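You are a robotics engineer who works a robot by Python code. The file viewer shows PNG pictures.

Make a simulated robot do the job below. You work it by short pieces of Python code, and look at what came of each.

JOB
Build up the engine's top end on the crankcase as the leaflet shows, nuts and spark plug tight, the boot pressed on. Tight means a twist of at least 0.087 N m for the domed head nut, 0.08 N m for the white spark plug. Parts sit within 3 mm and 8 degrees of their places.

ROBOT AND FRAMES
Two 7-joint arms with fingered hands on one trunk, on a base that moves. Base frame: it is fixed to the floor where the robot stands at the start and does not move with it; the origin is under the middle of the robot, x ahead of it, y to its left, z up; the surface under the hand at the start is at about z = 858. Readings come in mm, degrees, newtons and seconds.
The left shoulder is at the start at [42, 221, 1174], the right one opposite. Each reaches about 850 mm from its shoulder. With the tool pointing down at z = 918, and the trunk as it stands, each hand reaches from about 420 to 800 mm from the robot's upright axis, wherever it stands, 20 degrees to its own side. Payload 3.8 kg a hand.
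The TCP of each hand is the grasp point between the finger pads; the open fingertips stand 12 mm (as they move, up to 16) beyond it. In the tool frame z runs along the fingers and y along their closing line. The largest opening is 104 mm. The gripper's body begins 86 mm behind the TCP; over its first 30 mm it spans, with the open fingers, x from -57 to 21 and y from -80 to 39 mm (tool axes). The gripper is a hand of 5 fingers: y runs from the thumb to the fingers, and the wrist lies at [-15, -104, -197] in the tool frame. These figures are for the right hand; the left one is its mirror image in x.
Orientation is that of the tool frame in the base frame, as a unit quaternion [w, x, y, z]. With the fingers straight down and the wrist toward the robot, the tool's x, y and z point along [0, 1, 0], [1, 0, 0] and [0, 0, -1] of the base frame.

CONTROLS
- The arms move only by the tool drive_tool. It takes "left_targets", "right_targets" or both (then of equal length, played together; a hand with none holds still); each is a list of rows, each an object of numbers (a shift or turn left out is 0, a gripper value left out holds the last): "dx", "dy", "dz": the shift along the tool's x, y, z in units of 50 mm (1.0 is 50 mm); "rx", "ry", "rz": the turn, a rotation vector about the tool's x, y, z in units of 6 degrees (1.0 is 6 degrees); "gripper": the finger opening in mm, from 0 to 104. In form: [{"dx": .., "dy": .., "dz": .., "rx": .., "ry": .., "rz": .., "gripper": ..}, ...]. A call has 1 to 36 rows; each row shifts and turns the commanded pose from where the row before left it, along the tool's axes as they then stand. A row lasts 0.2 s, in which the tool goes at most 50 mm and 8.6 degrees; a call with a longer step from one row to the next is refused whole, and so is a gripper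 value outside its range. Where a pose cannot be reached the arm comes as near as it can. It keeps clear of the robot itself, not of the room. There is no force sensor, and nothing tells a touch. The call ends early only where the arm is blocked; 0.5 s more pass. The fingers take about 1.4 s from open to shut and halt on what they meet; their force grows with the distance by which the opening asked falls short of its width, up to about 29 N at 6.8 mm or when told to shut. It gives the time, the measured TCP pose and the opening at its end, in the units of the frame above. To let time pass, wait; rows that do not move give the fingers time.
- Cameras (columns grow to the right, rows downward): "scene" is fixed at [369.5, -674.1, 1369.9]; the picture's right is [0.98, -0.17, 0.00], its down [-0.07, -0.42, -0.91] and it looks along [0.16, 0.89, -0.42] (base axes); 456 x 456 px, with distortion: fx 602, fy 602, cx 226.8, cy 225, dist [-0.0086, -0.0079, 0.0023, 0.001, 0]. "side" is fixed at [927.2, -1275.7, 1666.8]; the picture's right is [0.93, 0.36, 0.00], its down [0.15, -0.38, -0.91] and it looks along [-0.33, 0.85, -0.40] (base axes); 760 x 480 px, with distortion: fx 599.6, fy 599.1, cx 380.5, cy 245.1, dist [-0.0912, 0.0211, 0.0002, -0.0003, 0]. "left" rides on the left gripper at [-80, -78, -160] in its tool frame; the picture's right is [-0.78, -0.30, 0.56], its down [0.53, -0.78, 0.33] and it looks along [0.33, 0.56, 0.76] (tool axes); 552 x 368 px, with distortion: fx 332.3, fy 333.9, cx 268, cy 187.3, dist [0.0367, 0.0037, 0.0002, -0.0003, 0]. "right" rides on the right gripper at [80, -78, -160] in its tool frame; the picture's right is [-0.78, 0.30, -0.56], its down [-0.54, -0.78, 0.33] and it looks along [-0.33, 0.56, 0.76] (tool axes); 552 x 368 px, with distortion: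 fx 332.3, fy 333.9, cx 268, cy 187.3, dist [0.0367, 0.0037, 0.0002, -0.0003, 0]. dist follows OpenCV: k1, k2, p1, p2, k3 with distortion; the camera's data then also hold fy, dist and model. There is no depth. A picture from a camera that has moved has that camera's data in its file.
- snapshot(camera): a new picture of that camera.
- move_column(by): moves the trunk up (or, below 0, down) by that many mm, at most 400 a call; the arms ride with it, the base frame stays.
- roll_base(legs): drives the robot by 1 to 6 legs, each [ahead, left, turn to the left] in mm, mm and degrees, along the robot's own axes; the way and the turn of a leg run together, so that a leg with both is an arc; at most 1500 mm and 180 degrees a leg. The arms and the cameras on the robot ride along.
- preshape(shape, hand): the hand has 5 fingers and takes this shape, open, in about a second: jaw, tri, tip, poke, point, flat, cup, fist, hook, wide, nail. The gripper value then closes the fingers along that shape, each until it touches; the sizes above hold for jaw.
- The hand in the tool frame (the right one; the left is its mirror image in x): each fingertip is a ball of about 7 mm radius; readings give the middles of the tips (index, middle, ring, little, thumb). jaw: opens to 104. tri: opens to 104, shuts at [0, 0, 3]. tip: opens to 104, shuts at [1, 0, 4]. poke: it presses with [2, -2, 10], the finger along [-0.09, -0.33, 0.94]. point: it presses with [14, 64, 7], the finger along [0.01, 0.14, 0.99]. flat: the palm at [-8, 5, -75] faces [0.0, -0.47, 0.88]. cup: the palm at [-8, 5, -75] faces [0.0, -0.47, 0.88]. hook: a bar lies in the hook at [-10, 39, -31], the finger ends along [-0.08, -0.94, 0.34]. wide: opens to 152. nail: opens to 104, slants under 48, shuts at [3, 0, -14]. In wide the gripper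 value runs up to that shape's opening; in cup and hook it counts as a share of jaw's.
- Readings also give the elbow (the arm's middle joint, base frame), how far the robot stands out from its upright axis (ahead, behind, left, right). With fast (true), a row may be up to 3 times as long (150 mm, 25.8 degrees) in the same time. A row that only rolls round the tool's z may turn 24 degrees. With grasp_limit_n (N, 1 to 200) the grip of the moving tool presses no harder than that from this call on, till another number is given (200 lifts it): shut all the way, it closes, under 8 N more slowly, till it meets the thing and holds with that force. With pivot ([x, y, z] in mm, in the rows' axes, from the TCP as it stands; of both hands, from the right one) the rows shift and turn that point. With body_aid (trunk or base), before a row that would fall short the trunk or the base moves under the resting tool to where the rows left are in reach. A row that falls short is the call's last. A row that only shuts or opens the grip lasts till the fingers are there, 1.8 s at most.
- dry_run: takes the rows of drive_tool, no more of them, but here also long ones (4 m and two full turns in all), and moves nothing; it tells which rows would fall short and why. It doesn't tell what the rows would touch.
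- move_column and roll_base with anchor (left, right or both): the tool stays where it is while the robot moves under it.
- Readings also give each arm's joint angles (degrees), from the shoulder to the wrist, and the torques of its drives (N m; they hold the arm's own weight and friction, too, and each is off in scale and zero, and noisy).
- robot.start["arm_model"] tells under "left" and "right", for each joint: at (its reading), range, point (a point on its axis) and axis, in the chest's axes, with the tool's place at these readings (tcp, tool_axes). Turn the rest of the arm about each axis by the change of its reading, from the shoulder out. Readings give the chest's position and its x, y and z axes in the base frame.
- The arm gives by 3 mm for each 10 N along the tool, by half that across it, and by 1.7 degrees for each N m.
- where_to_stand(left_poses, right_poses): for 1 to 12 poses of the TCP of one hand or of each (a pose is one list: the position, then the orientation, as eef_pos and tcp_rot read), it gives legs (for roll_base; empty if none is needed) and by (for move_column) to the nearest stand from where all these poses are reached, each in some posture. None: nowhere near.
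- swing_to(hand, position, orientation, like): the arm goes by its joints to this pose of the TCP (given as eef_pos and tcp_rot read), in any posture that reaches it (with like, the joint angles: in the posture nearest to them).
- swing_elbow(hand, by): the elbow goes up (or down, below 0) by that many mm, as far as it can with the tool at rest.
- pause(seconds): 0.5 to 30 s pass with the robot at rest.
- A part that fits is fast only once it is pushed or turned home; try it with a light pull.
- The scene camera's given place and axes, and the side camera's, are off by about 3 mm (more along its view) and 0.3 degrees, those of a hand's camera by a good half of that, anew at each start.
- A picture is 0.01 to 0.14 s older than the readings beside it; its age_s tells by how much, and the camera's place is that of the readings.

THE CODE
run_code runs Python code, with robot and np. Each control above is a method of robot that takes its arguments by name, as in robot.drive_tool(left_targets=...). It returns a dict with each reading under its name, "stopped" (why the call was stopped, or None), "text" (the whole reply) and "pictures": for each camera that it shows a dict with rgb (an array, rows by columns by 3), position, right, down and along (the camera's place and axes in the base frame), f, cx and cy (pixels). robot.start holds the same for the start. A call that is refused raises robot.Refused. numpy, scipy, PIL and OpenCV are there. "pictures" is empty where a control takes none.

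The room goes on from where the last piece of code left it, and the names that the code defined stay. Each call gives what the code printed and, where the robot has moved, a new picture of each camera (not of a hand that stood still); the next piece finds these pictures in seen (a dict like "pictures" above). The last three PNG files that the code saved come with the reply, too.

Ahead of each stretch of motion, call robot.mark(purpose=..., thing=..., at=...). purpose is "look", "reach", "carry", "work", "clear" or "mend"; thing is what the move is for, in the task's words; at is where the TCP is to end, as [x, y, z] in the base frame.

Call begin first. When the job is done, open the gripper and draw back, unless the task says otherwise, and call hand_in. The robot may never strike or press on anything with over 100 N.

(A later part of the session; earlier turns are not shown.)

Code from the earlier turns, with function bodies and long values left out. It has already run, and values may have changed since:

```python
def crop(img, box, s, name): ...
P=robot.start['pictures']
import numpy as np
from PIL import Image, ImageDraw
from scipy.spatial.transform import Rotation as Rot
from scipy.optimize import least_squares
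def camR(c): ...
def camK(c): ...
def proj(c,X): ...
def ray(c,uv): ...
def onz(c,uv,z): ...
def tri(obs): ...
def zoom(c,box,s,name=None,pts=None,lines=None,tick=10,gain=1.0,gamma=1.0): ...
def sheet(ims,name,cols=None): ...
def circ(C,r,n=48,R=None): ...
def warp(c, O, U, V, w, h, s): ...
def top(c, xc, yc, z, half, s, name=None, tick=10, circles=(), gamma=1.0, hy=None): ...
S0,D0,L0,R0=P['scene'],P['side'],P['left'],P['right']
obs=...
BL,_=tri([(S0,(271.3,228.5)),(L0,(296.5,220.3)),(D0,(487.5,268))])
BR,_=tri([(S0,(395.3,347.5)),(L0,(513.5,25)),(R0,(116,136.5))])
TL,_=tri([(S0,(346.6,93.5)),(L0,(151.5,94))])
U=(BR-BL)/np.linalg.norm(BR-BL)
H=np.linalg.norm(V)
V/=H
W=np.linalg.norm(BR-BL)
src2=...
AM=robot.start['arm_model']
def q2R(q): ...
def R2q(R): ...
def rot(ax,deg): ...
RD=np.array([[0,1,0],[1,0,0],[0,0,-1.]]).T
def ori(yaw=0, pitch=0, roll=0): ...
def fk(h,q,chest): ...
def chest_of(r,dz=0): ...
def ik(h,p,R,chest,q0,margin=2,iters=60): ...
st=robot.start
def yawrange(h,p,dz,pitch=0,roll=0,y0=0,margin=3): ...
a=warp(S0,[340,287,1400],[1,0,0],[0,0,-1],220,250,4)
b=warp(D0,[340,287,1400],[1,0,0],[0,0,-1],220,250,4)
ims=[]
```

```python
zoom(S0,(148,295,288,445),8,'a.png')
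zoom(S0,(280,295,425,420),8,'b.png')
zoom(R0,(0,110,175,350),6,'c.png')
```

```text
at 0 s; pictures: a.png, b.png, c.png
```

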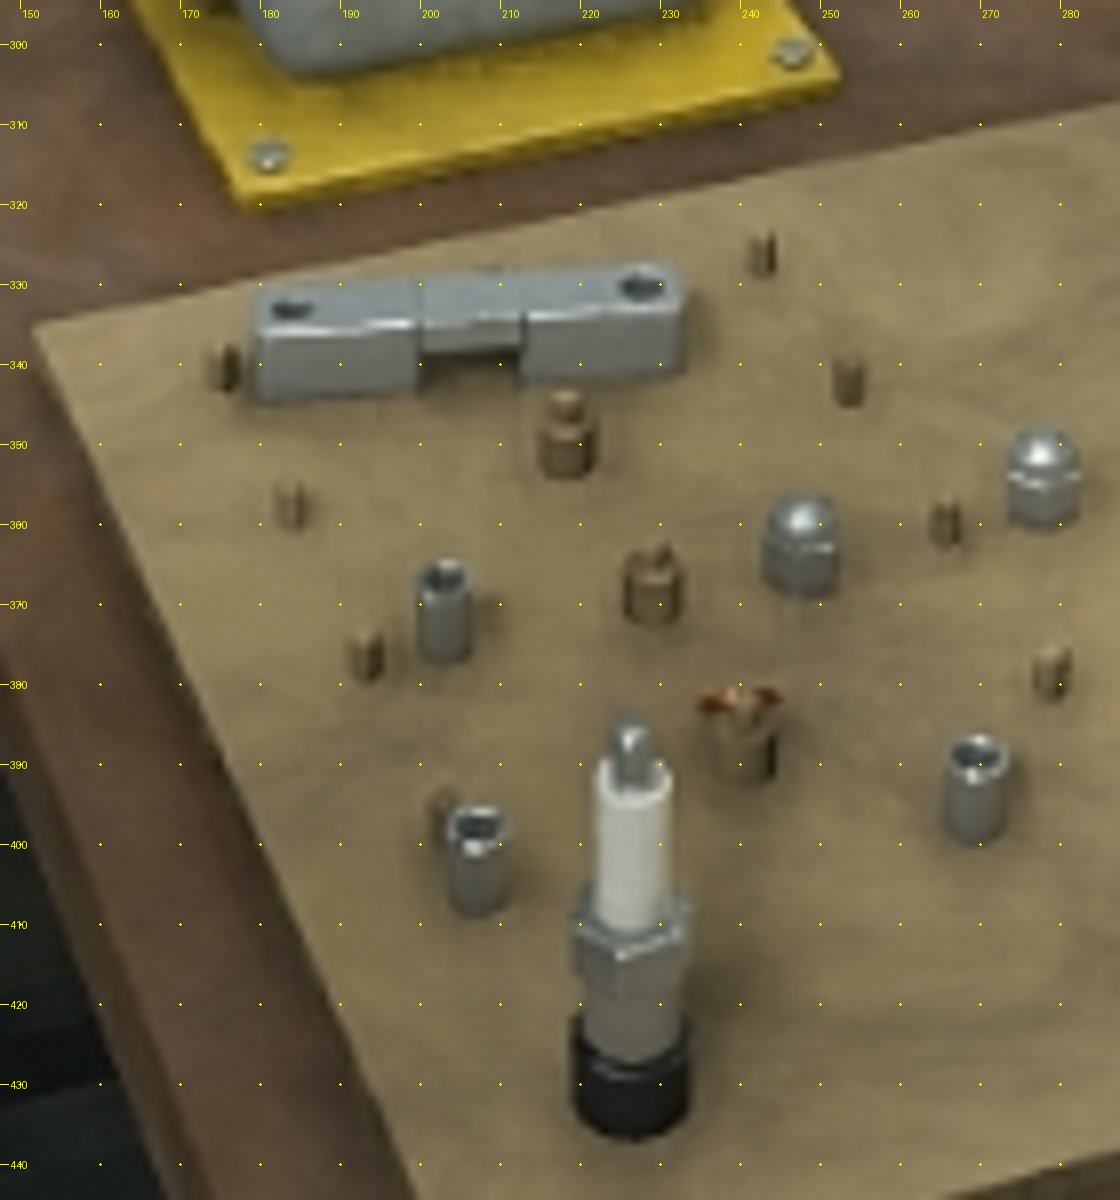

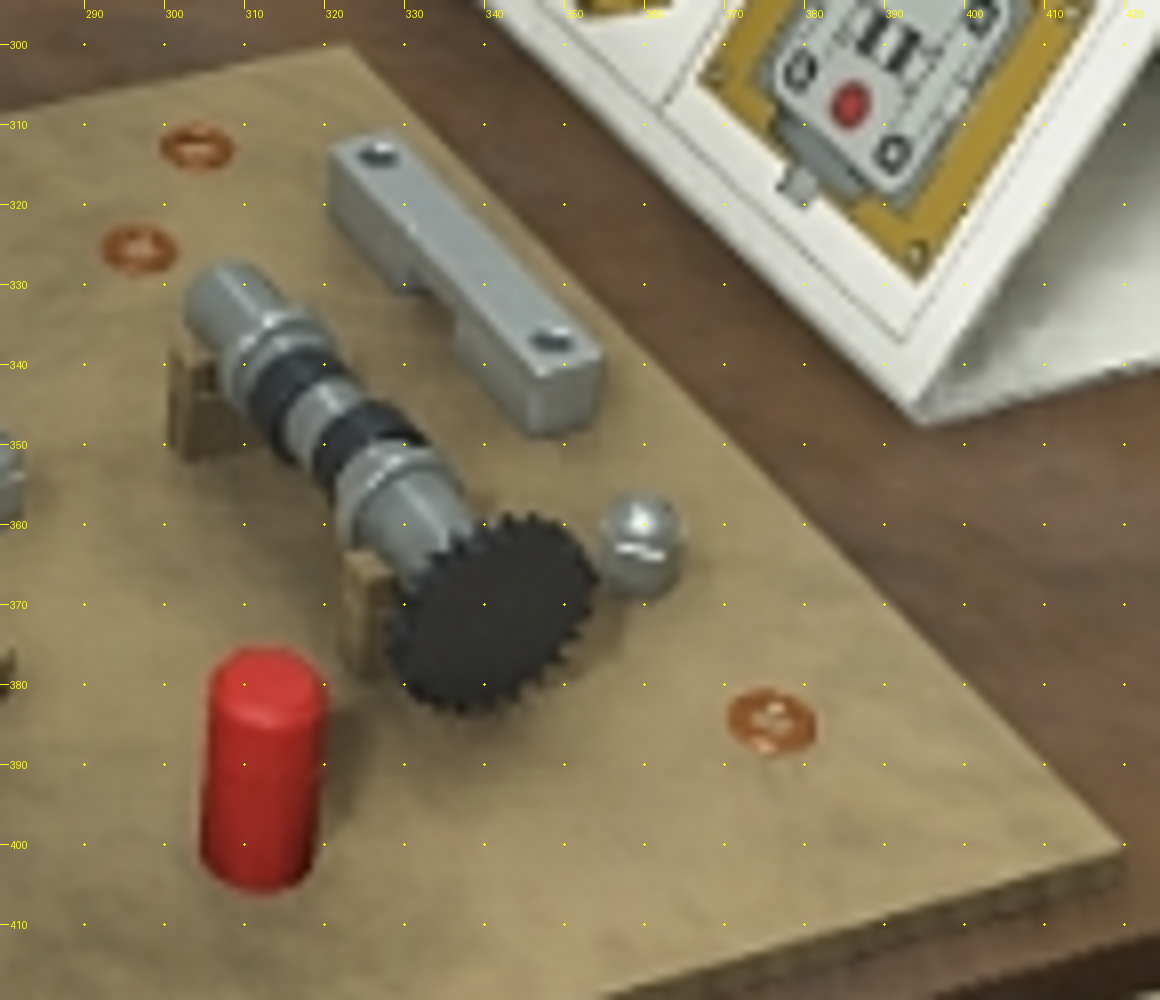

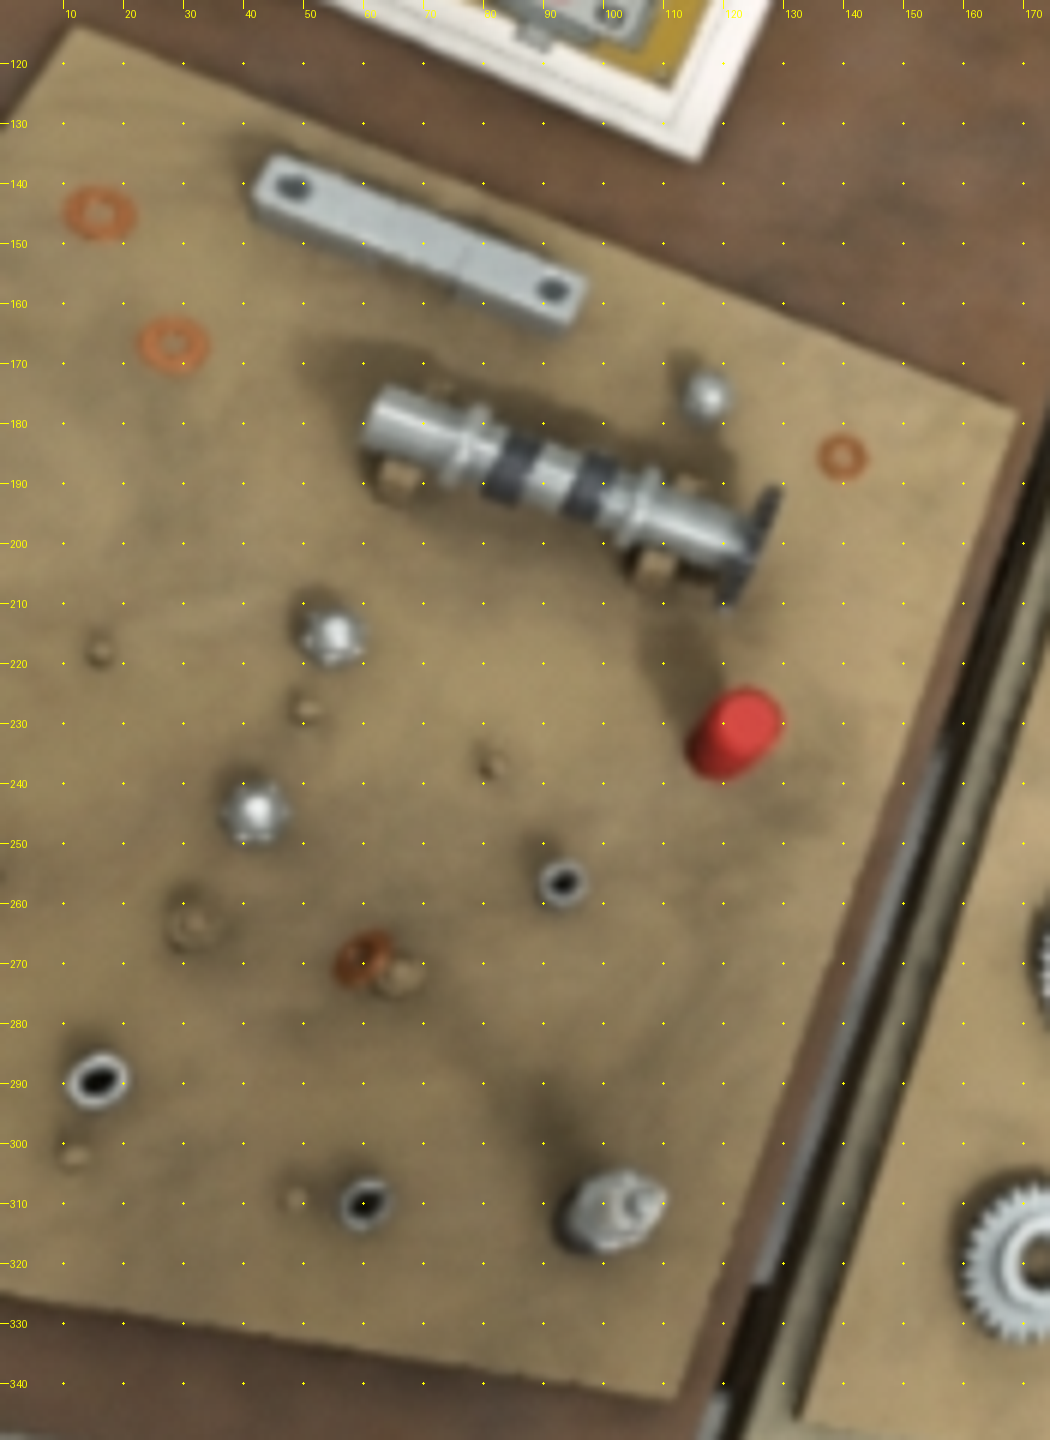

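```python
src3 = r'''
PICS={}; OBS={}; CAL={k:np.zeros(6) for k in ('scene','side','left','right')}; LM={}; PERPIC={}
def corr(c,d):
    R=camR(c); o=dict(c); o['position']=c['position']+d[:3]@R
    R2=Rot.from_rotvec(np.radians(d[3:])).as_matrix()@R
    o['right'],o['down'],o['along']=R2; return o
def cal(kind,c): return corr(c,CAL[kind])
def addobs(pic,d):
    for k,uv in d.items(): OBS.setdefault(k,{})[pic]=np.array(uv,float)
def pc(n):
    kind,c=PICS[n]; return corr(corr(c,CAL[kind]),PERPIC.get(n,np.zeros(6)))
def bundle(groups=(),verbose=True,sp=0.3,sa=0.05):
    names=[k for k in OBS if len(OBS[k])>=2]; kinds=list(CAL)
    hp=[n for n in PICS if PICS[n][0] in ('left','right') and any(n in OBS[k] for k in names)]
    X0=[LM[k] if k in LM else tri([(pc(n),uv) for n,uv in OBS[k].items()])[0] for k in names]
    x0=np.r_[np.concatenate([CAL[k] for k in kinds]),np.zeros(6*len(hp)),np.concatenate(X0)]
    by={n:[(i,OBS[k][n]) for i,k in enumerate(names) if n in OBS[k]] for n in PICS}
    by={n:(np.array([i for i,_ in v]),np.array([u for _,u in v])) for n,v in by.items() if v}
    pri={'scene':[2.5,2.5,4,.2,.2,.2],'side':[2.5,2.5,4,.2,.2,.2],'left':[1.2,1.2,2,.12,.12,.12],'right':[1.2,1.2,2,.12,.12,.12]}
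    def res(x,det=False):
        C={k:x[6*i:6*i+6] for i,k in enumerate(kinds)}; PP={n:x[24+6*i:30+6*i] for i,n in enumerate(hp)}
        X=x[24+6*len(hp):].reshape(-1,3); r=[]; D={}
        for n,(idx,uv) in by.items():
            kind,c=PICS[n]; c=corr(c,C[kind])
            if n in PP: c=corr(c,PP[n])
            e=np.atleast_2d(proj(c,X[idx]))-uv; r.append(e.ravel()/0.3); D[n]=(idx,e)
        for k in kinds: r.append(C[k]/pri[k])
        for n in hp: r.append(PP[n]/np.array([sp]*3+[sa]*3))
        for g in groups:
            z=np.array([X[names.index(k)][2] for k in g if k in names]); r.append((z-z.mean())/0.15)
        return (C,PP,X,D) if det else np.concatenate(r)
    s=least_squares(res,x0,loss='soft_l1',f_scale=2.0)
    C,PP,X,D=res(s.x,True); CAL.update(C); PERPIC.update(PP)
    for k,v in zip(names,X): LM[k]=v
    if verbose:
        for k in kinds: print(k,CAL[k])
        for n,(idx,e) in D.items(): print(n,'rms %.2f'%np.sqrt((e**2).mean()),PP.get(n,''),[(names[i],tuple(v.round(1))) for i,v in zip(idx,e) if np.abs(v).max()>0.7])
'''
open('lib3.py','w').write(src3); exec(src3)
PICS.update(S0=('scene',S0),D0=('side',D0),L0=('left',L0),R0=('right',R0))
for k,o in obs.items():
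    for c,uv in o:
        n=[a for a in PICS if PICS[a][1] is c][0]; addobs(n,{k:uv})
addobs('S0',dict(dA=(203,366.6),dB=(207.2,397.9),dC=(269.4,389),w1=(304.1,313),w2=(296.7,325.7),w3=(376,384.7),c2a=(326.7,314),c2b=(348.3,337.2),
   bFL=(323,300),bFR=(420,400.2),bNL=(151.3,335.2),c1a=(183.8,333.2),c1b=(227.6,330.3),boot=(313,379.7),plugtop=(226.6,385.8)))
addobs('R0',dict(dA=(15.8,289.6),dB=(60.4,310),dC=(93.3,256.7),w1=(16,145),w2=(28.2,167.1),w3=(139.8,185.7),c2a=(48.2,140.8),c2b=(91.5,157.8),
   bFL=(11.8,113.4),bFR=(169.3,178),boot=(124,229.7),plugtop=(106.3,309.8)))
addobs('L0',dict(w1=(140+1233/3.5-.5,402/3.5-.5),w2=(140+1360/3.5-.5,385/3.5-.5),c2a=(140+1266/3.5-.5,290/3.5-.5),c2b=(140+1423/3.5-.5,158/3.5-.5),bFL=(140+1084/3.5-.5,392/3.5-.5)))
f6=lambda u,v:(335+u/6-.5,190+v/6-.5)
addobs('D0',dict(w1=f6(720,758),w2=f6(657,783),w3=f6(714,990),bFL=f6(829,740),bNL=f6(212,686),c2a=f6(761,772),c2b=f6(753,847)))
GROUPS=[['NLt','FLt','NRt','FRt'],['NLb','FLb','NRb','FRb'],['w1','w2','w3'],['dA','dB','dC'],['c2a','c2b','c1a','c1b'],['bFL','bFR','bNL'],['scrFR','scrFL','scrNR']]
bundle(GROUPS)
for k,v in LM.items(): print(k,v)
```

```text
scene [ 0.82 -0.98 -1.16 -0.12  0.17  0.13]
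side [ 2.25  0.13  0.9  -0.05 -0.18 -0.09]
left [ 0.98  1.29 -0.2  -0.09 -0.01 -0.14]
right [ 0.61 -0.65 -0.39  0.01 -0.03 -0.04]
S0 rms 0.21  [('pist', (np.float64(-1.0), np.float64(0.2)))]
D0 rms 0.15  []
L0 rms 0.15 [ 0.06  0.07 -0.   -0.02 -0.   -0.02] []
R0 rms 0.13 [ 0.04 -0.04 -0.01  0.   -0.   -0.01] []
NLt [ 438.97  204.03 1064.59]
FLt [ 499.61  215.51 1064.59]
NRt [ 450.26  143.49 1064.68]
FRt [ 510.95  154.91 1064.61]
NLb [438.33 204.17 929.21]
FLb [499.54 215.55 929.22]
NRb [450.03 143.74 929.22]
FRb [510.7  155.17 929.21]
scrFR [539.79 123.71 859.38]
scrFL [515.52 255.12 859.35]
scrNR [433.68 104.49 859.35]
pist [474.75 178.56 977.48]
dA [447.66 -45.58 872.94]
dB [ 444.79 -104.75  872.87]
dC [ 522.78 -101.63  872.87]
w1 [619.97  74.18 859.46]
w2 [599.66  43.38 859.45]
w3 [ 663.61 -101.29  859.43]
c2a [645.07  45.04 873.7 ]
c2b [656.57 -15.6  873.68]
bFL [660.41 107.62 858.08]
bFR [ 707.22 -136.84  858.11]
bNL [385.58  57.3  858.09]
boot [ 573.   -116.18  891.84]
plugtop [ 460.54 -149.41  925.68]
at 0 s; pictures: none, as the robot has not moved
```

```python
src4 = r'''
CMD={}; GRIP={}; LAST={'r':robot.start}; LOG=[]
def rd(h,r=None):
    r=r or LAST['r']; return np.array(r[h+'_eef_pos'],float), q2R(r[h+'_tcp_rot'])
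MOUNT={'left':np.array([-80,-78,-160.]),'right':np.array([80,-78,-160.])}
def path(p0,R0,g0,vias,acc=14,wmax=7.5):
    # vias: dicts p,R,g,v (mm a row),b (blend radius at this via)
    P=[np.array(p0,float)];Rs=[R0];G=[g0];V=[None];B=[0];W=[None]
    for w in vias:
        P.append(np.array(w.get('p',P[-1]),float));Rs.append(w.get('R',Rs[-1]));G.append(w.get('g',G[-1]));V.append(w.get('v',40));B.append(w.get('b',30));W.append(w.get('w',wmax))
    n=len(P)-1
    rv=[Rot.from_matrix(Rs[i].T@Rs[i+1]).as_rotvec() for i in range(n)]
    Ls=[max(np.linalg.norm(P[i+1]-P[i]),np.degrees(np.linalg.norm(rv[i]))*V[i+1]/W[i+1],1e-3) for i in range(n)]
    S=np.r_[0,np.cumsum(Ls)]
    def lin(s):
        i=min(max(np.searchsorted(S,s,side='right')-1,0),n-1); t=(s-S[i])/Ls[i]
        return P[i]+t*(P[i+1]-P[i]),Rs[i]@Rot.from_rotvec(t*rv[i]).as_matrix(),G[i]+t*(G[i+1]-G[i]),V[i+1]
    def at(s):
        p,R,g,v=lin(s)
        for i in range(1,n):
            b=min(B[i],Ls[i-1]*.5,Ls[i]*.5)
            if b>0 and abs(s-S[i])<b:
                t=(s-S[i]+b)/(2*b); pa,Ra,_,_=lin(S[i]-b); pb,Rb,_,_=lin(S[i]+b)
                p=(1-t)**2*pa+2*t*(1-t)*P[i]+t*t*pb
                R=Rs[i]@Rot.from_rotvec((1-t)**2*Rot.from_matrix(Rs[i].T@Ra).as_rotvec()+t*t*Rot.from_matrix(Rs[i].T@Rb).as_rotvec()).as_matrix()
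        return p,R,g,v
    ss=np.linspace(0,S[-1],400); ds=ss[1]
    v=np.array([lin(s)[3] for s in ss],float); v[0]=min(v[0],acc*.4); v[-1]=min(v[-1],acc*.3)
    for i in range(1,len(ss)): v[i]=min(v[i],np.sqrt(v[i-1]**2+2*acc*ds))
    for i in range(len(ss)-2,-1,-1): v[i]=min(v[i],np.sqrt(v[i+1]**2+2*acc*ds))
    t=np.r_[0,np.cumsum(ds/((v[1:]+v[:-1])/2))]; N=max(1,int(np.ceil(t[-1]-1e-6)))
    return [at(np.interp(t[-1]*k/N,t,ss))[:3] for k in range(1,N+1)]
def torows(p,R,g,poses):
    rows=[]
    for p2,R2,g2 in poses:
        d=R.T@(p2-p)/50; r=np.degrees(Rot.from_matrix(R.T@R2).as_rotvec())/6
        row=dict(dx=d[0],dy=d[1],dz=d[2],rx=r[0],ry=r[1],rz=r[2]); row={k:float(x) for k,x in row.items()}
        if abs(g2-g)>1e-6: row['gripper']=float(g2)
        rows.append(row); p,R,g=p2,R2,g2
    return rows
def ypr(R):
    e=Rot.from_matrix(R@RD.T).as_euler('ZYX',degrees=True); return e
def report(h,r=None):
    r=r or LAST['r']; p,R=rd(h,r); cp,cR=CMD[h]
    print(h,'t',r['time_s'],'cmd',cp,'read-cmd',p-cp,'rot',np.degrees(Rot.from_matrix(R@cR.T).as_rotvec()),'ypr',ypr(R),'w',r[h+'_gripper_width'],'stop',r['stopped'])
    print('   q',r[h+'_joint angles'],'tq',r[h+'_joint torques'],'chest',r['chest position'])
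    print('   tips',r[h+'_fingertips'])
def run(h,poses,dry=False,quiet=False,**kw):
    p,R=CMD[h]; rows=torows(p,R,GRIP[h],poses)
    if dry:
        r=robot.dry_run(**{h+'_targets':rows[:36]}); print(len(rows),'rows:',r['text'][:600]); return r
    for k in range(0,len(rows),36):
        r=robot.drive_tool(**{h+'_targets':rows[k:k+36]},**kw); LAST['r']=r
        j=min(k+36,len(rows))-1; CMD[h]=(poses[j][0].copy(),poses[j][1].copy()); GRIP[h]=poses[j][2]
        LOG.append((h,CMD[h],GRIP[h],{a:b for a,b in r.items() if a!='pictures'}))
        if r['stopped'] or 'short' in r['text']:
            print('!!',r['text'][:700]); break
    if not quiet: report(h)
    return r
def go(h,vias,dry=False,quiet=False,acc=14,**kw):
    p,R=CMD[h]; return run(h,path(p,R,GRIP[h],vias,acc),dry,quiet,**kw)
def grip(h,g,quiet=False,**kw):
    r=robot.drive_tool(**{h+'_targets':[dict(gripper=float(g))]},**kw); LAST['r']=r; GRIP[h]=g
    LOG.append((h,CMD[h],GRIP[h],{a:b for a,b in r.items() if a!='pictures'}))
    if not quiet: report(h)
    return r
def shape(h,s):
    r=robot.preshape(shape=s,hand=h); LAST['r']=r; GRIP[h]=152 if s=='wide' else 104; report(h); return r
def armcheck(h,poses,obst):
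    q=np.array(LAST['r'][h+'_joint angles']); ch=chest_of(LAST['r']); best={}
    for p,R,g in poses:
        q,e=ik(h,p,R,ch,q,1); T,TR,pts,_=fk(h,q,ch)
        sx=-1 if h=='left' else 1
        caps={'fore':(pts[3],pts[5],45),'wrist':(pts[5],p+R@[-15*sx,-60,-140],42),'cam':(p+R@MOUNT[h],p+R@MOUNT[h],30),'upper':(pts[1],pts[3],60)}
        for k,(a,b,r) in caps.items():
            s=a+np.linspace(0,1,20)[:,None]*(b-a)
            d=np.linalg.norm(s[:,None]-obst[None],axis=2).min()-r
            best[k]=min(best.get(k,1e9),d)
    print({k:round(float(v)) for k,v in best.items()},'q',q.round(),'e %.1f'%e)
def keep(n,kind):
    c=robot.snapshot(camera=kind)['pictures'][kind]; PICS[n]=(kind,c); return pc(n)
'''
open('lib4.py','w').write(src4); exec(src4)
for h in ('left','right'):
    p,R=rd(h); CMD[h]=(p,RD.copy()); GRIP[h]=104
    c=P[h]; print(h,p,c['position']-RD@MOUNT[h], camR(c)@RD)
STUD={k:LM[k+'t'].copy() for k in ('NL','FL','NR','FR')}
OBST=np.array([[*s[:2],z] for s in STUD.values() for z in np.arange(930,1066,5)]+[[460.5,-149.4,z] for z in range(860,927,5)])
vi=[dict(p=[440,70,1135],R=ori(-30),g=50,b=70),dict(p=[447.7,-45.6,960],R=ori(-45),g=30),dict(p=[447.7,-45.6,905],v=25)]
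ps=path(*CMD['left'],104,vi); print(len(ps)); print(np.array([p for p,_,_ in ps]).round())
armcheck('left',ps,OBST); run('left',ps,dry=True)
r=robot.snapshot(camera='left'); print(r.keys()); print(r['text'][:500])
```

```text
left [ 462.   287.1 1176.1] [ 463.5  287.  1176.5] [[-0.78 -0.3   0.56]
 [ 0.54 -0.78  0.33]
 [ 0.33  0.56  0.76]]
right [ 481.  -161.1 1271.8] [ 480.4 -161.2 1270.6] [[-0.78  0.3  -0.56]
 [-0.54 -0.78  0.33]
 [-0.33  0.55  0.76]]
15
[[ 461.  275. 1174.]
 [ 458.  249. 1169.]
 [ 454.  212. 1162.]
 [ 450.  173. 1155.]
 [ 447.  135. 1147.]
 [ 444.   99. 1135.]
 [ 442.   68. 1116.]
 [ 442.   41. 1090.]
 [ 443.   19. 1058.]
 [ 445.   -3. 1025.]
 [ 446.  -25.  992.]
 [ 447.  -41.  963.]
 [ 448.  -45.  939.]
 [ 448.  -46.  916.]
 [ 448.  -46.  905.]]
{'fore': 60, 'wrist': 87, 'cam': 184, 'upper': 143} q [ 53.  25. -58. 113.  41. -78.  23.] e 0.2
15 rows: every row is in reach
left fingertips at the last pose, as now bent (base frame): [[485.0, -90.0, 903.0], [497.0, -79.0, 902.0], [510.0, -67.0, 906.0], [519.0, -54.0, 925.0], [406.0, -3.0, 904.0]]
dict_keys(['stopped', 'text', 'taken', 'pictures'])
taken
at 0 s; pictures: scene, side
```

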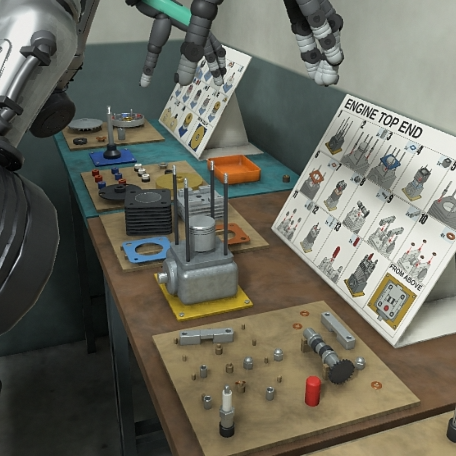

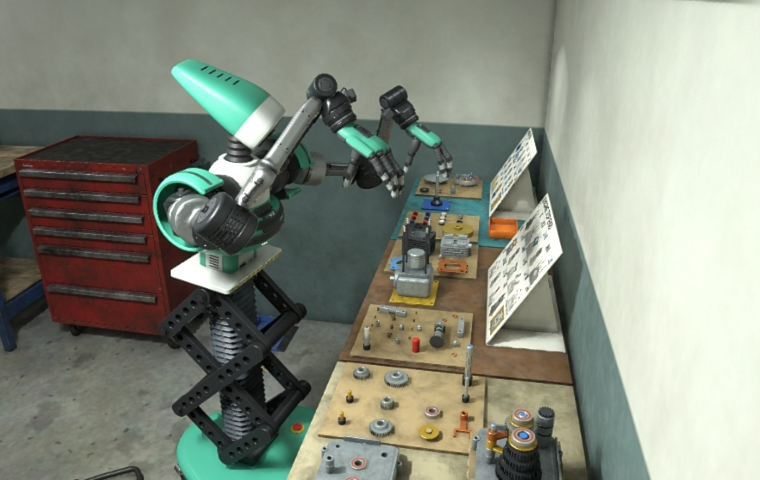

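```python
robot.mark(purpose='reach',thing='dowel sleeve',at=[447.7,-45.6,872])
r=shape('left','tip'); print(r['text'])
r=go('left',vi); print(r['text']); print(r['pictures'].keys())
```

```text
left t 0.9 cmd [ 462.   287.1 1176.1] read-cmd [-0.1  0.1  0. ] rot [0.08 0.08 0.  ] ypr [0.   0.08 0.08] w 103.2 stop None
   q [68.5, 52.1, -16.3, 115.4, 62.8, -115.2, 33.1] tq [11.58, 3.13, 4.24, 0.61, -0.29, 0.56, -0.03] chest [2.8, -0.2, 1177.8]
   tips [[-0.5, 58.4, 2.8], [9.2, -3.2, -42.4], [25.3, -8.3, -49.9], [36.4, -8.4, -55.7], [-0.2, -58.9, 2.1]]
time_s: 0.9
left_eef_pos: [461.9, 287.2, 1176.1]
left_tcp_rot: [-0.001, 0.707, 0.707, 0.0]
left_gripper_width: 103.2
left_shape: tip
left_fingertips: [[-0.5, 58.4, 2.8], [9.2, -3.2, -42.4], [25.3, -8.3, -49.9], [36.4, -8.4, -55.7], [-0.2, -58.9, 2.1]]
left_joint angles: [68.5, 52.1, -16.3, 115.4, 62.8, -115.2, 33.1]
left_joint torques: [11.58, 3.13, 4.24, 0.61, -0.29, 0.56, -0.03]
left_elbow: [219.7, 447.6, 1113.9]
right_eef_pos: [480.9, -161.1, 1271.8]
right_tcp_rot: [-0.001, 0.707, 0.707, -0.001]
right_gripper_width: 103.6
right_shape: jaw
right_fingertips: [[6.1, 57.8, 2.8], [-11.3, 58.6, 3.4], [-27.8, 59.0, -0.3], [-43.0, 56.6, -19.1], [-0.5, -58.7, 1.0]]
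right_joint angles: [109.2, 40.3, -53.3, 99.3, -106.0, 112.3, -130.1]
right_joint torques: [11.82, -2.21, 4.35, -1.9, -0.45, -0.51, -0.11]
right_elbow: [271.5, -393.1, 1245.8]
trunk travel left (down, up): [-250.0, 206.0]
robot x, y, heading: [-1.4, 1.1, 0.0]
stands out: [556.0, 321.0, 526.0, 471.0]
chest position: [2.8, -0.2, 1177.8]
chest axes: [[0.9936, 0.0, -0.1129], [0.0, 1.0, 0.0], [0.1129, 0.0, 0.9936]]
left t 4.5 cmd [447.7 -45.6 905. ] read-cmd [-0.3  0.4  1.1] rot [-0.36 -0.03 -0.08] ypr [-45.08  -0.27  -0.24] w 30.0 stop None
   q [62.3, 29.5, -67.2, 112.9, 46.1, -71.8, 29.7] tq [12.53, 0.61, 5.72, 2.74, -0.33, 0.56, 0.01] chest [2.9, -0.2, 1177.8]
   tips [[0.3, 21.8, 3.7], [8.9, -3.7, -47.1], [25.5, -6.3, -54.9], [35.7, -8.6, -62.3], [0.2, -23.7, 2.7]]
time_s: 4.5
left_eef_pos: [447.4, -45.2, 906.1]
left_tcp_rot: [0.003, 0.924, 0.382, -0.001]
left_gripper_width: 30.0
left_shape: tip
left_fingertips: [[0.3, 21.8, 3.7], [8.9, -3.7, -47.1], [25.5, -6.3, -54.9], [35.7, -8.6, -62.3], [0.2, -23.7, 2.7]]
left_joint angles: [62.3, 29.5, -67.2, 112.9, 46.1, -71.8, 29.7]
left_joint torques: [12.53, 0.61, 5.72, 2.74, -0.33, 0.56, 0.01]
left_elbow: [269.3, 342.1, 1037.3]
right_eef_pos: [481.0, -161.1, 1271.8]
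right_tcp_rot: [-0.001, 0.707, 0.707, -0.001]
right_gripper_width: 103.6
right_shape: jaw
right_fingertips: [[6.1, 57.8, 2.8], [-11.3, 58.6, 3.4], [-27.8, 59.0, -0.3], [-43.0, 56.6, -19.1], [-0.5, -58.7, 1.0]]
right_joint angles: [109.2, 40.2, -53.3, 99.2, -106.0, 112.3, -130.1]
right_joint torques: [11.36, -2.05, 4.36, -1.76, -0.49, -0.55, -0.1]
right_elbow: [271.5, -393.1, 1245.8]
left joints allow a turn about the tool's z of: [190.0, -140.0]
trunk travel left (down, up): [-250.0, 206.0]
robot x, y, heading: [-1.4, 1.1, 0.0]
stands out: [557.0, 321.0, 407.0, 471.0]
chest position: [2.9, -0.2, 1177.8]
chest axes: [[0.9936, 0.0, -0.113], [0.0, 1.0, 0.0], [0.113, 0.0, 0.9936]]
dict_keys([])
at 4 s; pictures: scene, left, side
```

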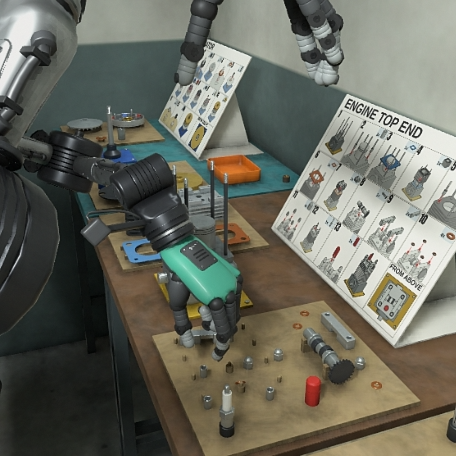

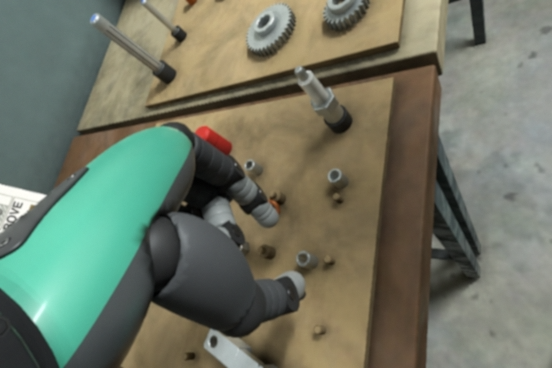

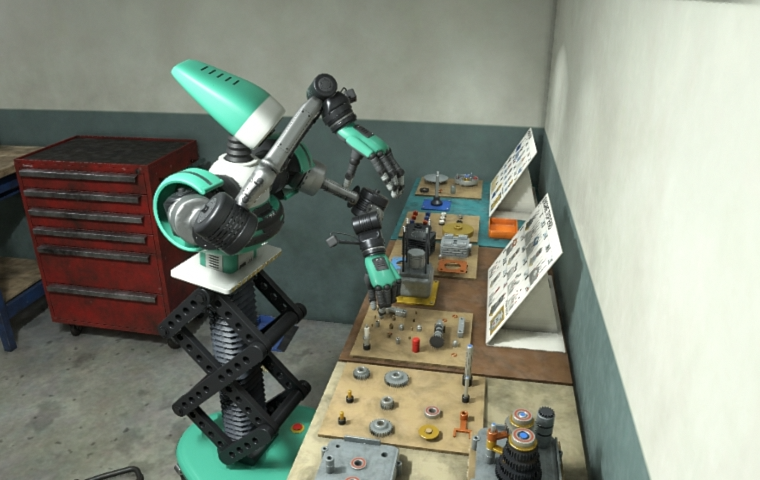

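```python
PICS['L1']=('left',seen['left']); PICS['S1']=('scene',seen['scene'])
L1=pc('L1'); p,R=rd('left')
print(R.T@(seen['left']['position']-p), camR(seen['left'])@R)
tips=np.array(LAST['r']['left_fingertips'])@R.T+p
zoom(L1,(200,55,400,368),4.5,'a.png',pts=proj(L1,np.r_[[LM[k] for k in ('dA','dB','dC','plugtop')],tips[[0,4]]]))
zoom(pc('S1'),(150,260,260,385),7,'b.png',pts=proj(pc('S1'),tips))
```

```text
[ -81.23  -76.91 -159.43] [[-0.78 -0.3   0.56]
 [ 0.53 -0.78  0.33]
 [ 0.34  0.55  0.76]]
at 4 s; pictures: a.png, b.png
```

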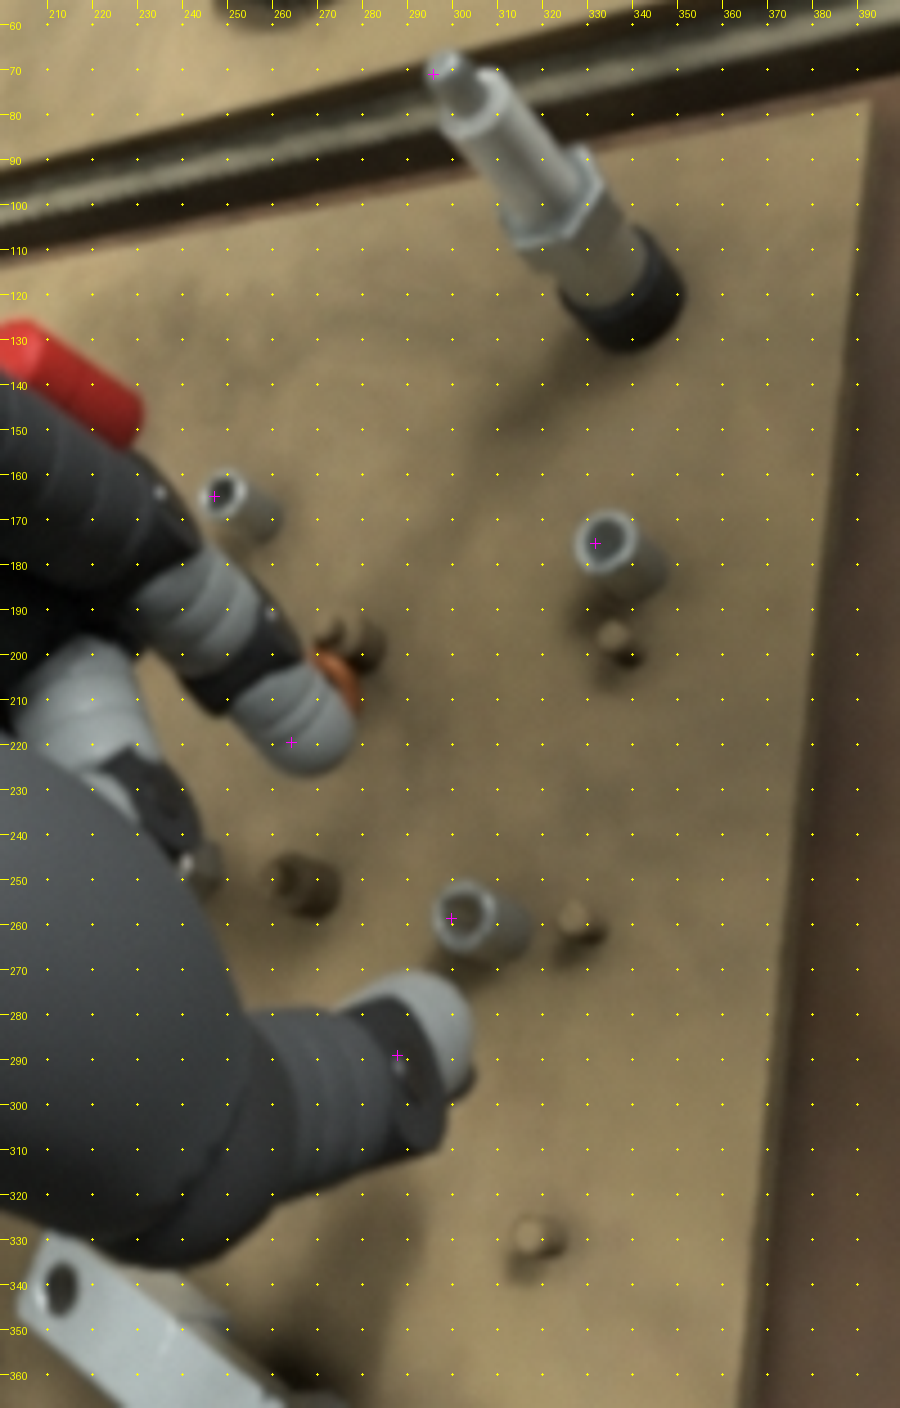

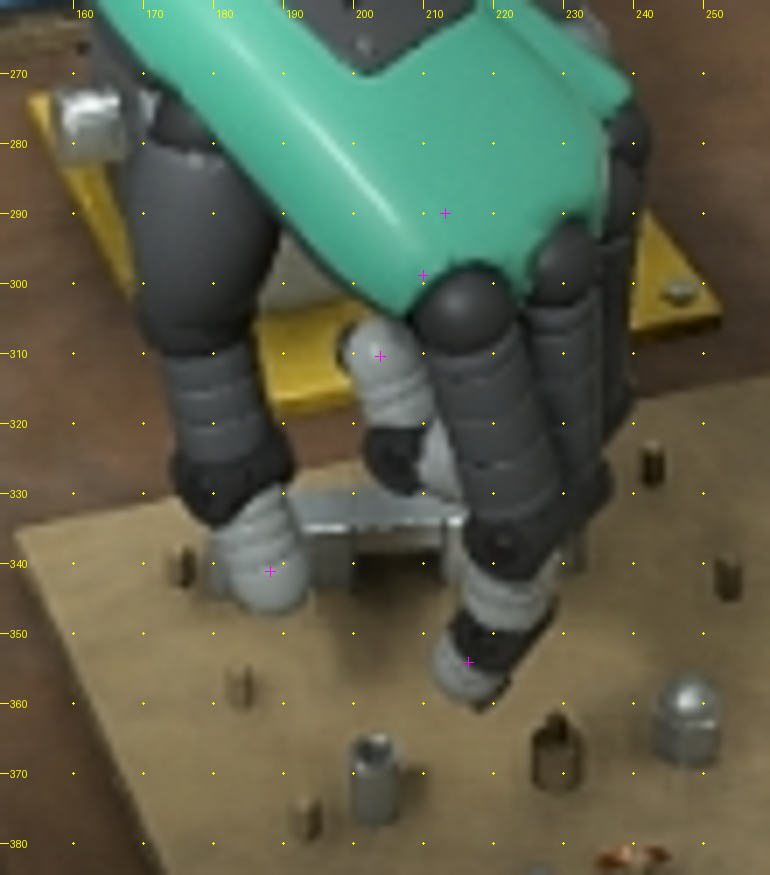

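```python
addobs('L1',dict(dA=(302.3,257.7),dB=(334,174.7),dC=(249,164),plugtop=(298,69),c1a=(213,341),bNR=(393,76.5)))
addobs('R0',dict(bNR=(112.5,342.6)))
GROUPS[5].append('bNR')
bundle(GROUPS)
for k in ('dA','dB','dC','NLt','FRt','bNR','c1a'): print(k,LM[k])
L1=pc('L1'); print(proj(L1,tips[[0,4]]))
for h,n in (('left','L0'),('right','R0')):
    pp,RR=rd(h,robot.start); print(RR.T@(PICS[n][1]['position']-pp))
c=robot.snapshot(camera='left')['pictures']['left']; print(c['position'],seen['left']['position'],np.abs(c['rgb'].astype(int)-seen['left']['rgb']).mean())
print(open('now.json').read()[:300])
```

```text
scene [-0.28 -0.54 -1.91 -0.14  0.12  0.13]
side [ 2.28  0.18  0.02 -0.06 -0.17 -0.1 ]
left [ 0.31  2.41  0.37 -0.11 -0.06 -0.02]
right [ 0.68 -0.26 -0.93  0.01 -0.01 -0.08]
S0 rms 6.26  [('pist', (np.float64(-1.0), np.float64(0.2))), ('c1a', (np.float64(43.3), np.float64(-2.4)))]
D0 rms 0.15  []
L0 rms 0.17 [ 0.08  0.08 -0.02 -0.01 -0.02 -0.05] []
R0 rms 0.18 [ 0.04 -0.02 -0.02  0.   -0.   -0.01] []
L1 rms 0.23 [-0.06  0.03  0.03 -0.01  0.01  0.04] []
dA [446.92 -45.56 872.2 ]
dB [ 444.15 -104.47  872.15]
dC [ 522.21 -101.56  872.15]
NLt [ 438.58  204.82 1064.32]
FRt [ 510.62  155.74 1064.33]
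bNR [ 432.62 -188.97  857.39]
c1a [491.58  27.98 873.37]
[[265.07 217.81]
 [288.71 287.5 ]]
[ -79.87  -76.73 -160.4 ]
[  79.9   -79.05 -158.58]
[ 335.5  -47.1 1065.5] [ 335.5  -47.1 1065.5] 4.45339411363159
{"scene": "pics/007_scene", "right": "pics/007_right", "left": "pics/007_left", "side": "pics/007_side"}
at 4 s; pictures: none, as the robot has not moved
```

```python
OBS['c1b']['L1']=OBS['c1a'].pop('L1'); LM.pop('c1a')
bundle(GROUPS)
for k in ('dA','dB','dC','NLt','FRt','bNR','c1b'): print(k,LM[k])
np.set_printoptions(precision=4)
c0,c1=PICS['L0'][1],PICS['L1'][1]
Mrot=camR(c0)@RD; Mpos=RD.T@(c0['position']-np.array(robot.start['left_eef_pos']))
R1=camR(c1).T@Mrot; print(ypr(R1), ypr(R), c1['position']-R1@Mpos, p)
print(Mrot, camR(PICS['R0'][1])@RD)
np.set_printoptions(precision=2)
ims=[robot.snapshot(camera='left')['pictures']['left']['rgb'].astype(float) for _ in range(6)]
print([i.mean().round(1) for i in ims], np.std([i/i.mean()*100 for i in ims],0).mean())
```

```text
scene [ 0.28 -0.9  -2.1  -0.07  0.16  0.12]
side [ 2.25  0.33 -0.51 -0.04 -0.17 -0.1 ]
left [ 0.5   2.27 -0.13 -0.08 -0.03 -0.1 ]
right [ 0.62 -0.29 -0.54  0.02 -0.   -0.05]
S0 rms 0.21  [('pist', (np.float64(-1.0), np.float64(0.2)))]
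D0 rms 0.15  []
L0 rms 0.16 [ 0.09  0.08 -0.   -0.01 -0.01 -0.03] []
R0 rms 0.17 [ 0.04 -0.02 -0.01  0.   -0.   -0.01] []
L1 rms 0.09 [-0.06  0.02 -0.    0.    0.    0.02] []
dA [447.01 -45.52 871.7 ]
dB [ 444.18 -104.63  871.63]
dC [ 522.38 -101.73  871.67]
NLt [ 438.45  204.74 1063.67]
FRt [ 510.63  155.5  1063.7 ]
bNR [ 432.6  -189.42  856.62]
c1b [492.75  28.76 872.67]
[-45.0005  -0.2966  -0.1219] [-45.0771  -0.274   -0.2373] [446.5784 -45.3839 905.328 ] [447.4 -45.2 906.1]
[[-0.7761 -0.2968  0.5564]
 [ 0.535  -0.777   0.3317]
 [ 0.3339  0.5551  0.7618]] [[-0.7761  0.298  -0.5558]
 [-0.5353 -0.7773  0.3306]
 [-0.3335  0.5541  0.7627]]
[np.float64(99.4), np.float64(99.7), np.float64(105.4), np.float64(105.3), np.float64(99.9), np.float64(102.9)] 0.6645809998183645
at 4 s; pictures: none, as the robot has not moved
```

```python
r=go('left',[dict(p=[447.6,-45.4,869.8],g=20,v=16)])
r=grip('left',0,grasp_limit_n=7)
def snap(kind,n=4):
    cs=[robot.snapshot(camera=kind)['pictures'][kind] for _ in range(n)]
    c=dict(cs[-1]); m=np.mean([x['rgb'].mean() for x in cs])
    c['rgb']=np.clip(np.mean([x['rgb']*(m/x['rgb'].mean()) for x in cs],0),0,255).round().astype(np.uint8); return c
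def look(n,kind,k=4):
    PICS[n]=(kind,snap(kind,k)); return pc(n)
def tool(c,h='left'):
    # tool pose from the (uncorrected) camera's reported place
    M=MROT[h]; R=camR(c).T@M; return c['position']-R@MPOS[h],R
MROT={'left':camR(PICS['L0'][1])@RD,'right':camR(PICS['R0'][1])@RD}
MPOS={'left':np.array([-80.2,-77.5,-160.]),'right':np.array([80,-78.2,-159.6])}
def around(c,X,half,s,**kw):
    u,v=proj(c,X); return zoom(c,(u-half,v-half,u+half,v+half),s,**kw)
L=look('L2','left'); S=look('S2','scene')
p,R=tool(PICS['L2'][1]); print(p,ypr(R))
sheet([around(L,LM['dA'],40,9),around(S,LM['dA'],24,15)],'a.png')
```

```text
left t 5.7 cmd [447.6 -45.4 869.8] read-cmd [-0.8  0.4 -0.4] rot [-0.36 -0.03 -0.08] ypr [-45.08  -0.27  -0.24] w 16.4 stop None
   q [59.0, 29.8, -69.2, 111.1, 42.5, -67.8, 29.2] tq [12.8, 0.18, 5.75, 2.92, -0.26, 0.55, -0.01] chest [3.0, -0.3, 1177.8]
   tips [[-2.1, 6.2, 1.4], [9.5, -4.4, -52.7], [25.4, -7.3, -59.4], [35.1, -7.0, -67.0], [-1.5, -6.2, 0.6]]
left t 6.4 cmd [447.6 -45.4 869.8] read-cmd [0.  1.5 0. ] rot [-0.36 -0.03 -0.08] ypr [-45.08  -0.27  -0.24] w 0.3 stop None
   q [59.0, 29.8, -69.2, 111.2, 42.5, -67.9, 29.3] tq [11.8, 0.53, 5.17, 2.44, -0.1, 0.29, -0.03] chest [2.9, -0.2, 1177.8]
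   tips [[-0.8, 6.5, 4.2], [9.2, -4.3, -46.7], [25.3, -6.5, -55.2], [35.9, -7.8, -61.8], [0.4, -7.2, 2.8]]
[447.91 -44.98 870.43] [-44.92  -0.26  -0.16]
at 6 s; pictures: scene, left, side, a.png
```

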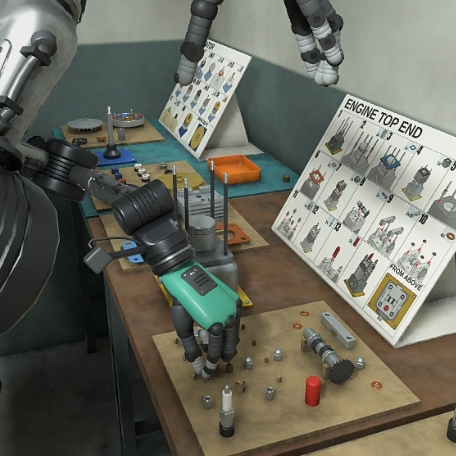

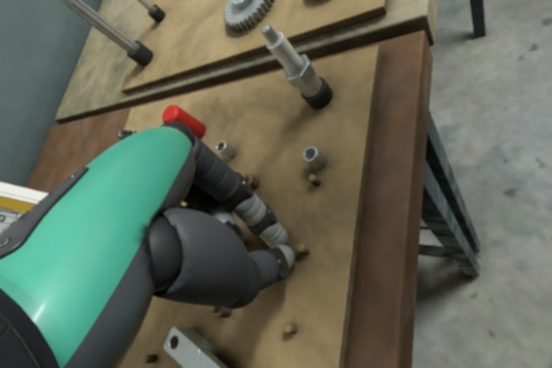

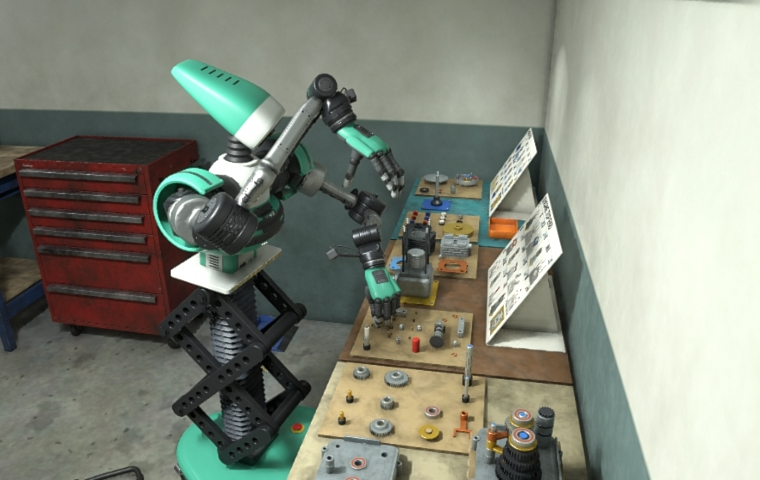

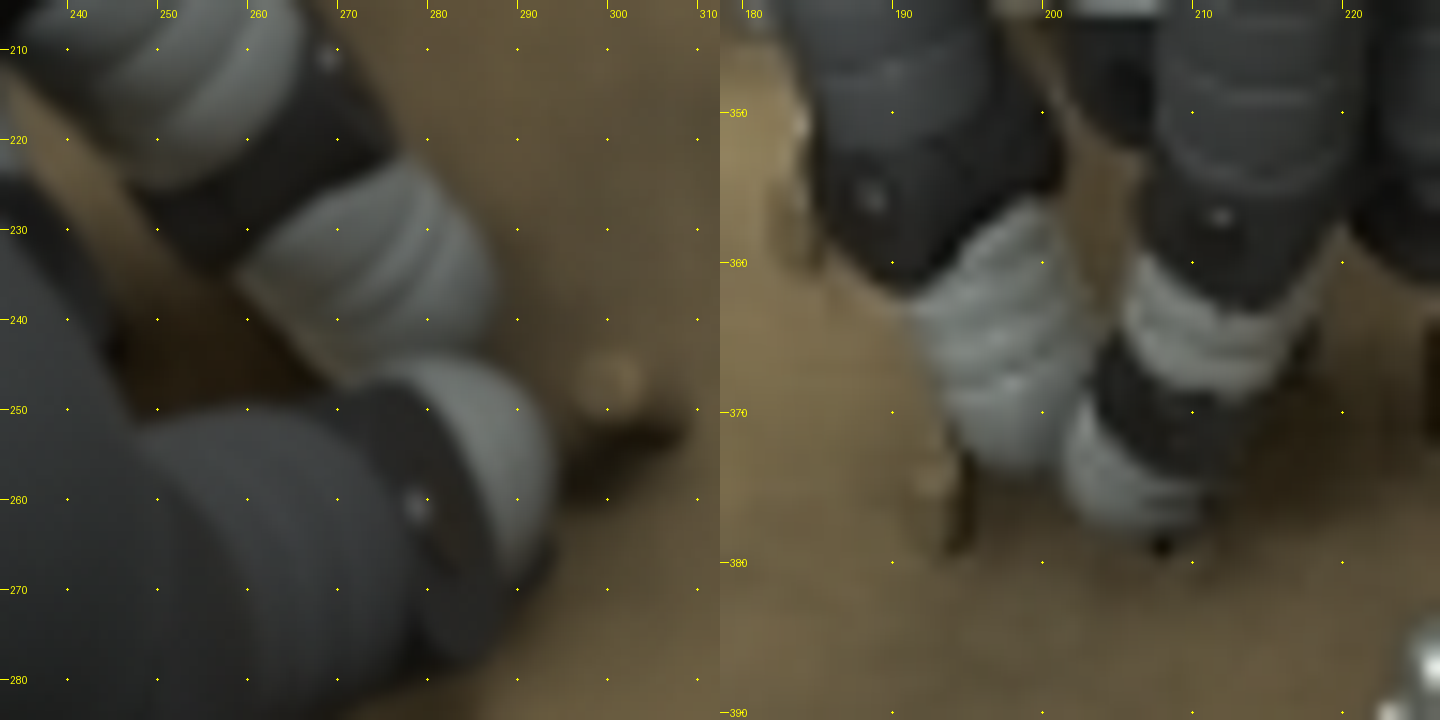

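```python
print(LOG[-2][3]['text'][:900]); print(LOG[-1][3]['text'][:500])
print(torows(np.array([447.7,-45.6,905]),ori(-45),30,path(np.array([447.7,-45.6,905]),ori(-45),30,[dict(p=[447.6,-45.4,869.8],g=20,v=16)])))
D=look('D2','side')
zoom(S,(130,270,430,456),5,'a.png',tick=20,gamma=.8)
zoom(D,(330,280,500,400),8,'b.png',tick=20,gamma=.8)
zoom(L,(100,80,480,368),3.5,'c.png',tick=20,gamma=.7)
```

```text
time_s: 5.7
left_eef_pos: [446.8, -45.0, 869.4]
left_tcp_rot: [0.003, 0.924, 0.382, -0.001]
left_gripper_width: 16.4
left_shape: tip
left_fingertips: [[-2.1, 6.2, 1.4], [9.5, -4.4, -52.7], [25.4, -7.3, -59.4], [35.1, -7.0, -67.0], [-1.5, -6.2, 0.6]]
left_joint angles: [59.0, 29.8, -69.2, 111.1, 42.5, -67.8, 29.2]
left_joint torques: [12.8, 0.18, 5.75, 2.92, -0.26, 0.55, -0.01]
left_elbow: [260.0, 341.6, 1018.6]
right_eef_pos: [481.1, -161.2, 1271.8]
right_tcp_rot: [-0.001, 0.707, 0.707, -0.001]
right_gripper_width: 103.6
right_shape: jaw
right_fingertips: [[6.1, 57.8, 2.8], [-11.3, 58.6, 3.4], [-27.8, 59.0, -0.3], [-43.0, 56.6, -19.1], [-0.5, -58.7, 1.0]]
right_joint angles: [109.2, 40.2, -53.3, 99.2, -106.0, 112.3, -130.1]
right_joint torques: [11.95, -2.33, 4.31, -2.12, -0.48, -0.53, -0.08]
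right_elbow: [271.5, -393.1, 1245.8]
left joints allow a turn about the tool's z of: [190.0, -14
time_s: 6.4
left_eef_pos: [447.6, -43.9, 869.8]
left_tcp_rot: [0.003, 0.924, 0.382, -0.001]
left_gripper_width: 0.3
left_shape: tip
left_fingertips: [[-0.8, 6.5, 4.2], [9.2, -4.3, -46.7], [25.3, -6.5, -55.2], [35.9, -7.8, -61.8], [0.4, -7.2, 2.8]]
left_joint angles: [59.0, 29.8, -69.2, 111.2, 42.5, -67.9, 29.3]
left_joint torques: [11.8, 0.53, 5.17, 2.44, -0.1, 0.29, -0.03]
left_elbow: [260.9, 343.0, 1022.8]
right_eef_pos: [481.0, -161.1, 1271.8]
right_tcp_rot: [-0.001, 0.707, 0.707, -0.001]
rig
[{'dx': 0.00043453890956106724, 'dy': -0.0013036167286813926, 'dz': 0.21631484838635515, 'rx': 0.0, 'ry': 0.0, 'rz': 0.0, 'gripper': 26.92734590360292}, {'dx': 0.0005897324333603076, 'dy': -0.0017691973000815253, 'dz': 0.2935706771112473, 'rx': 0.0, 'ry': 0.0, 'rz': 0.0, 'gripper': 22.757307876454515}, {'dx': 0.00038994221945224305, 'dy': -0.001169826658355925, 'dz': 0.1941144745023985, 'rx': 0.0, 'ry': 0.0, 'rz': 0.0, 'gripper': 20.0}]
at 6 s; pictures: a.png, b.png, c.png
```

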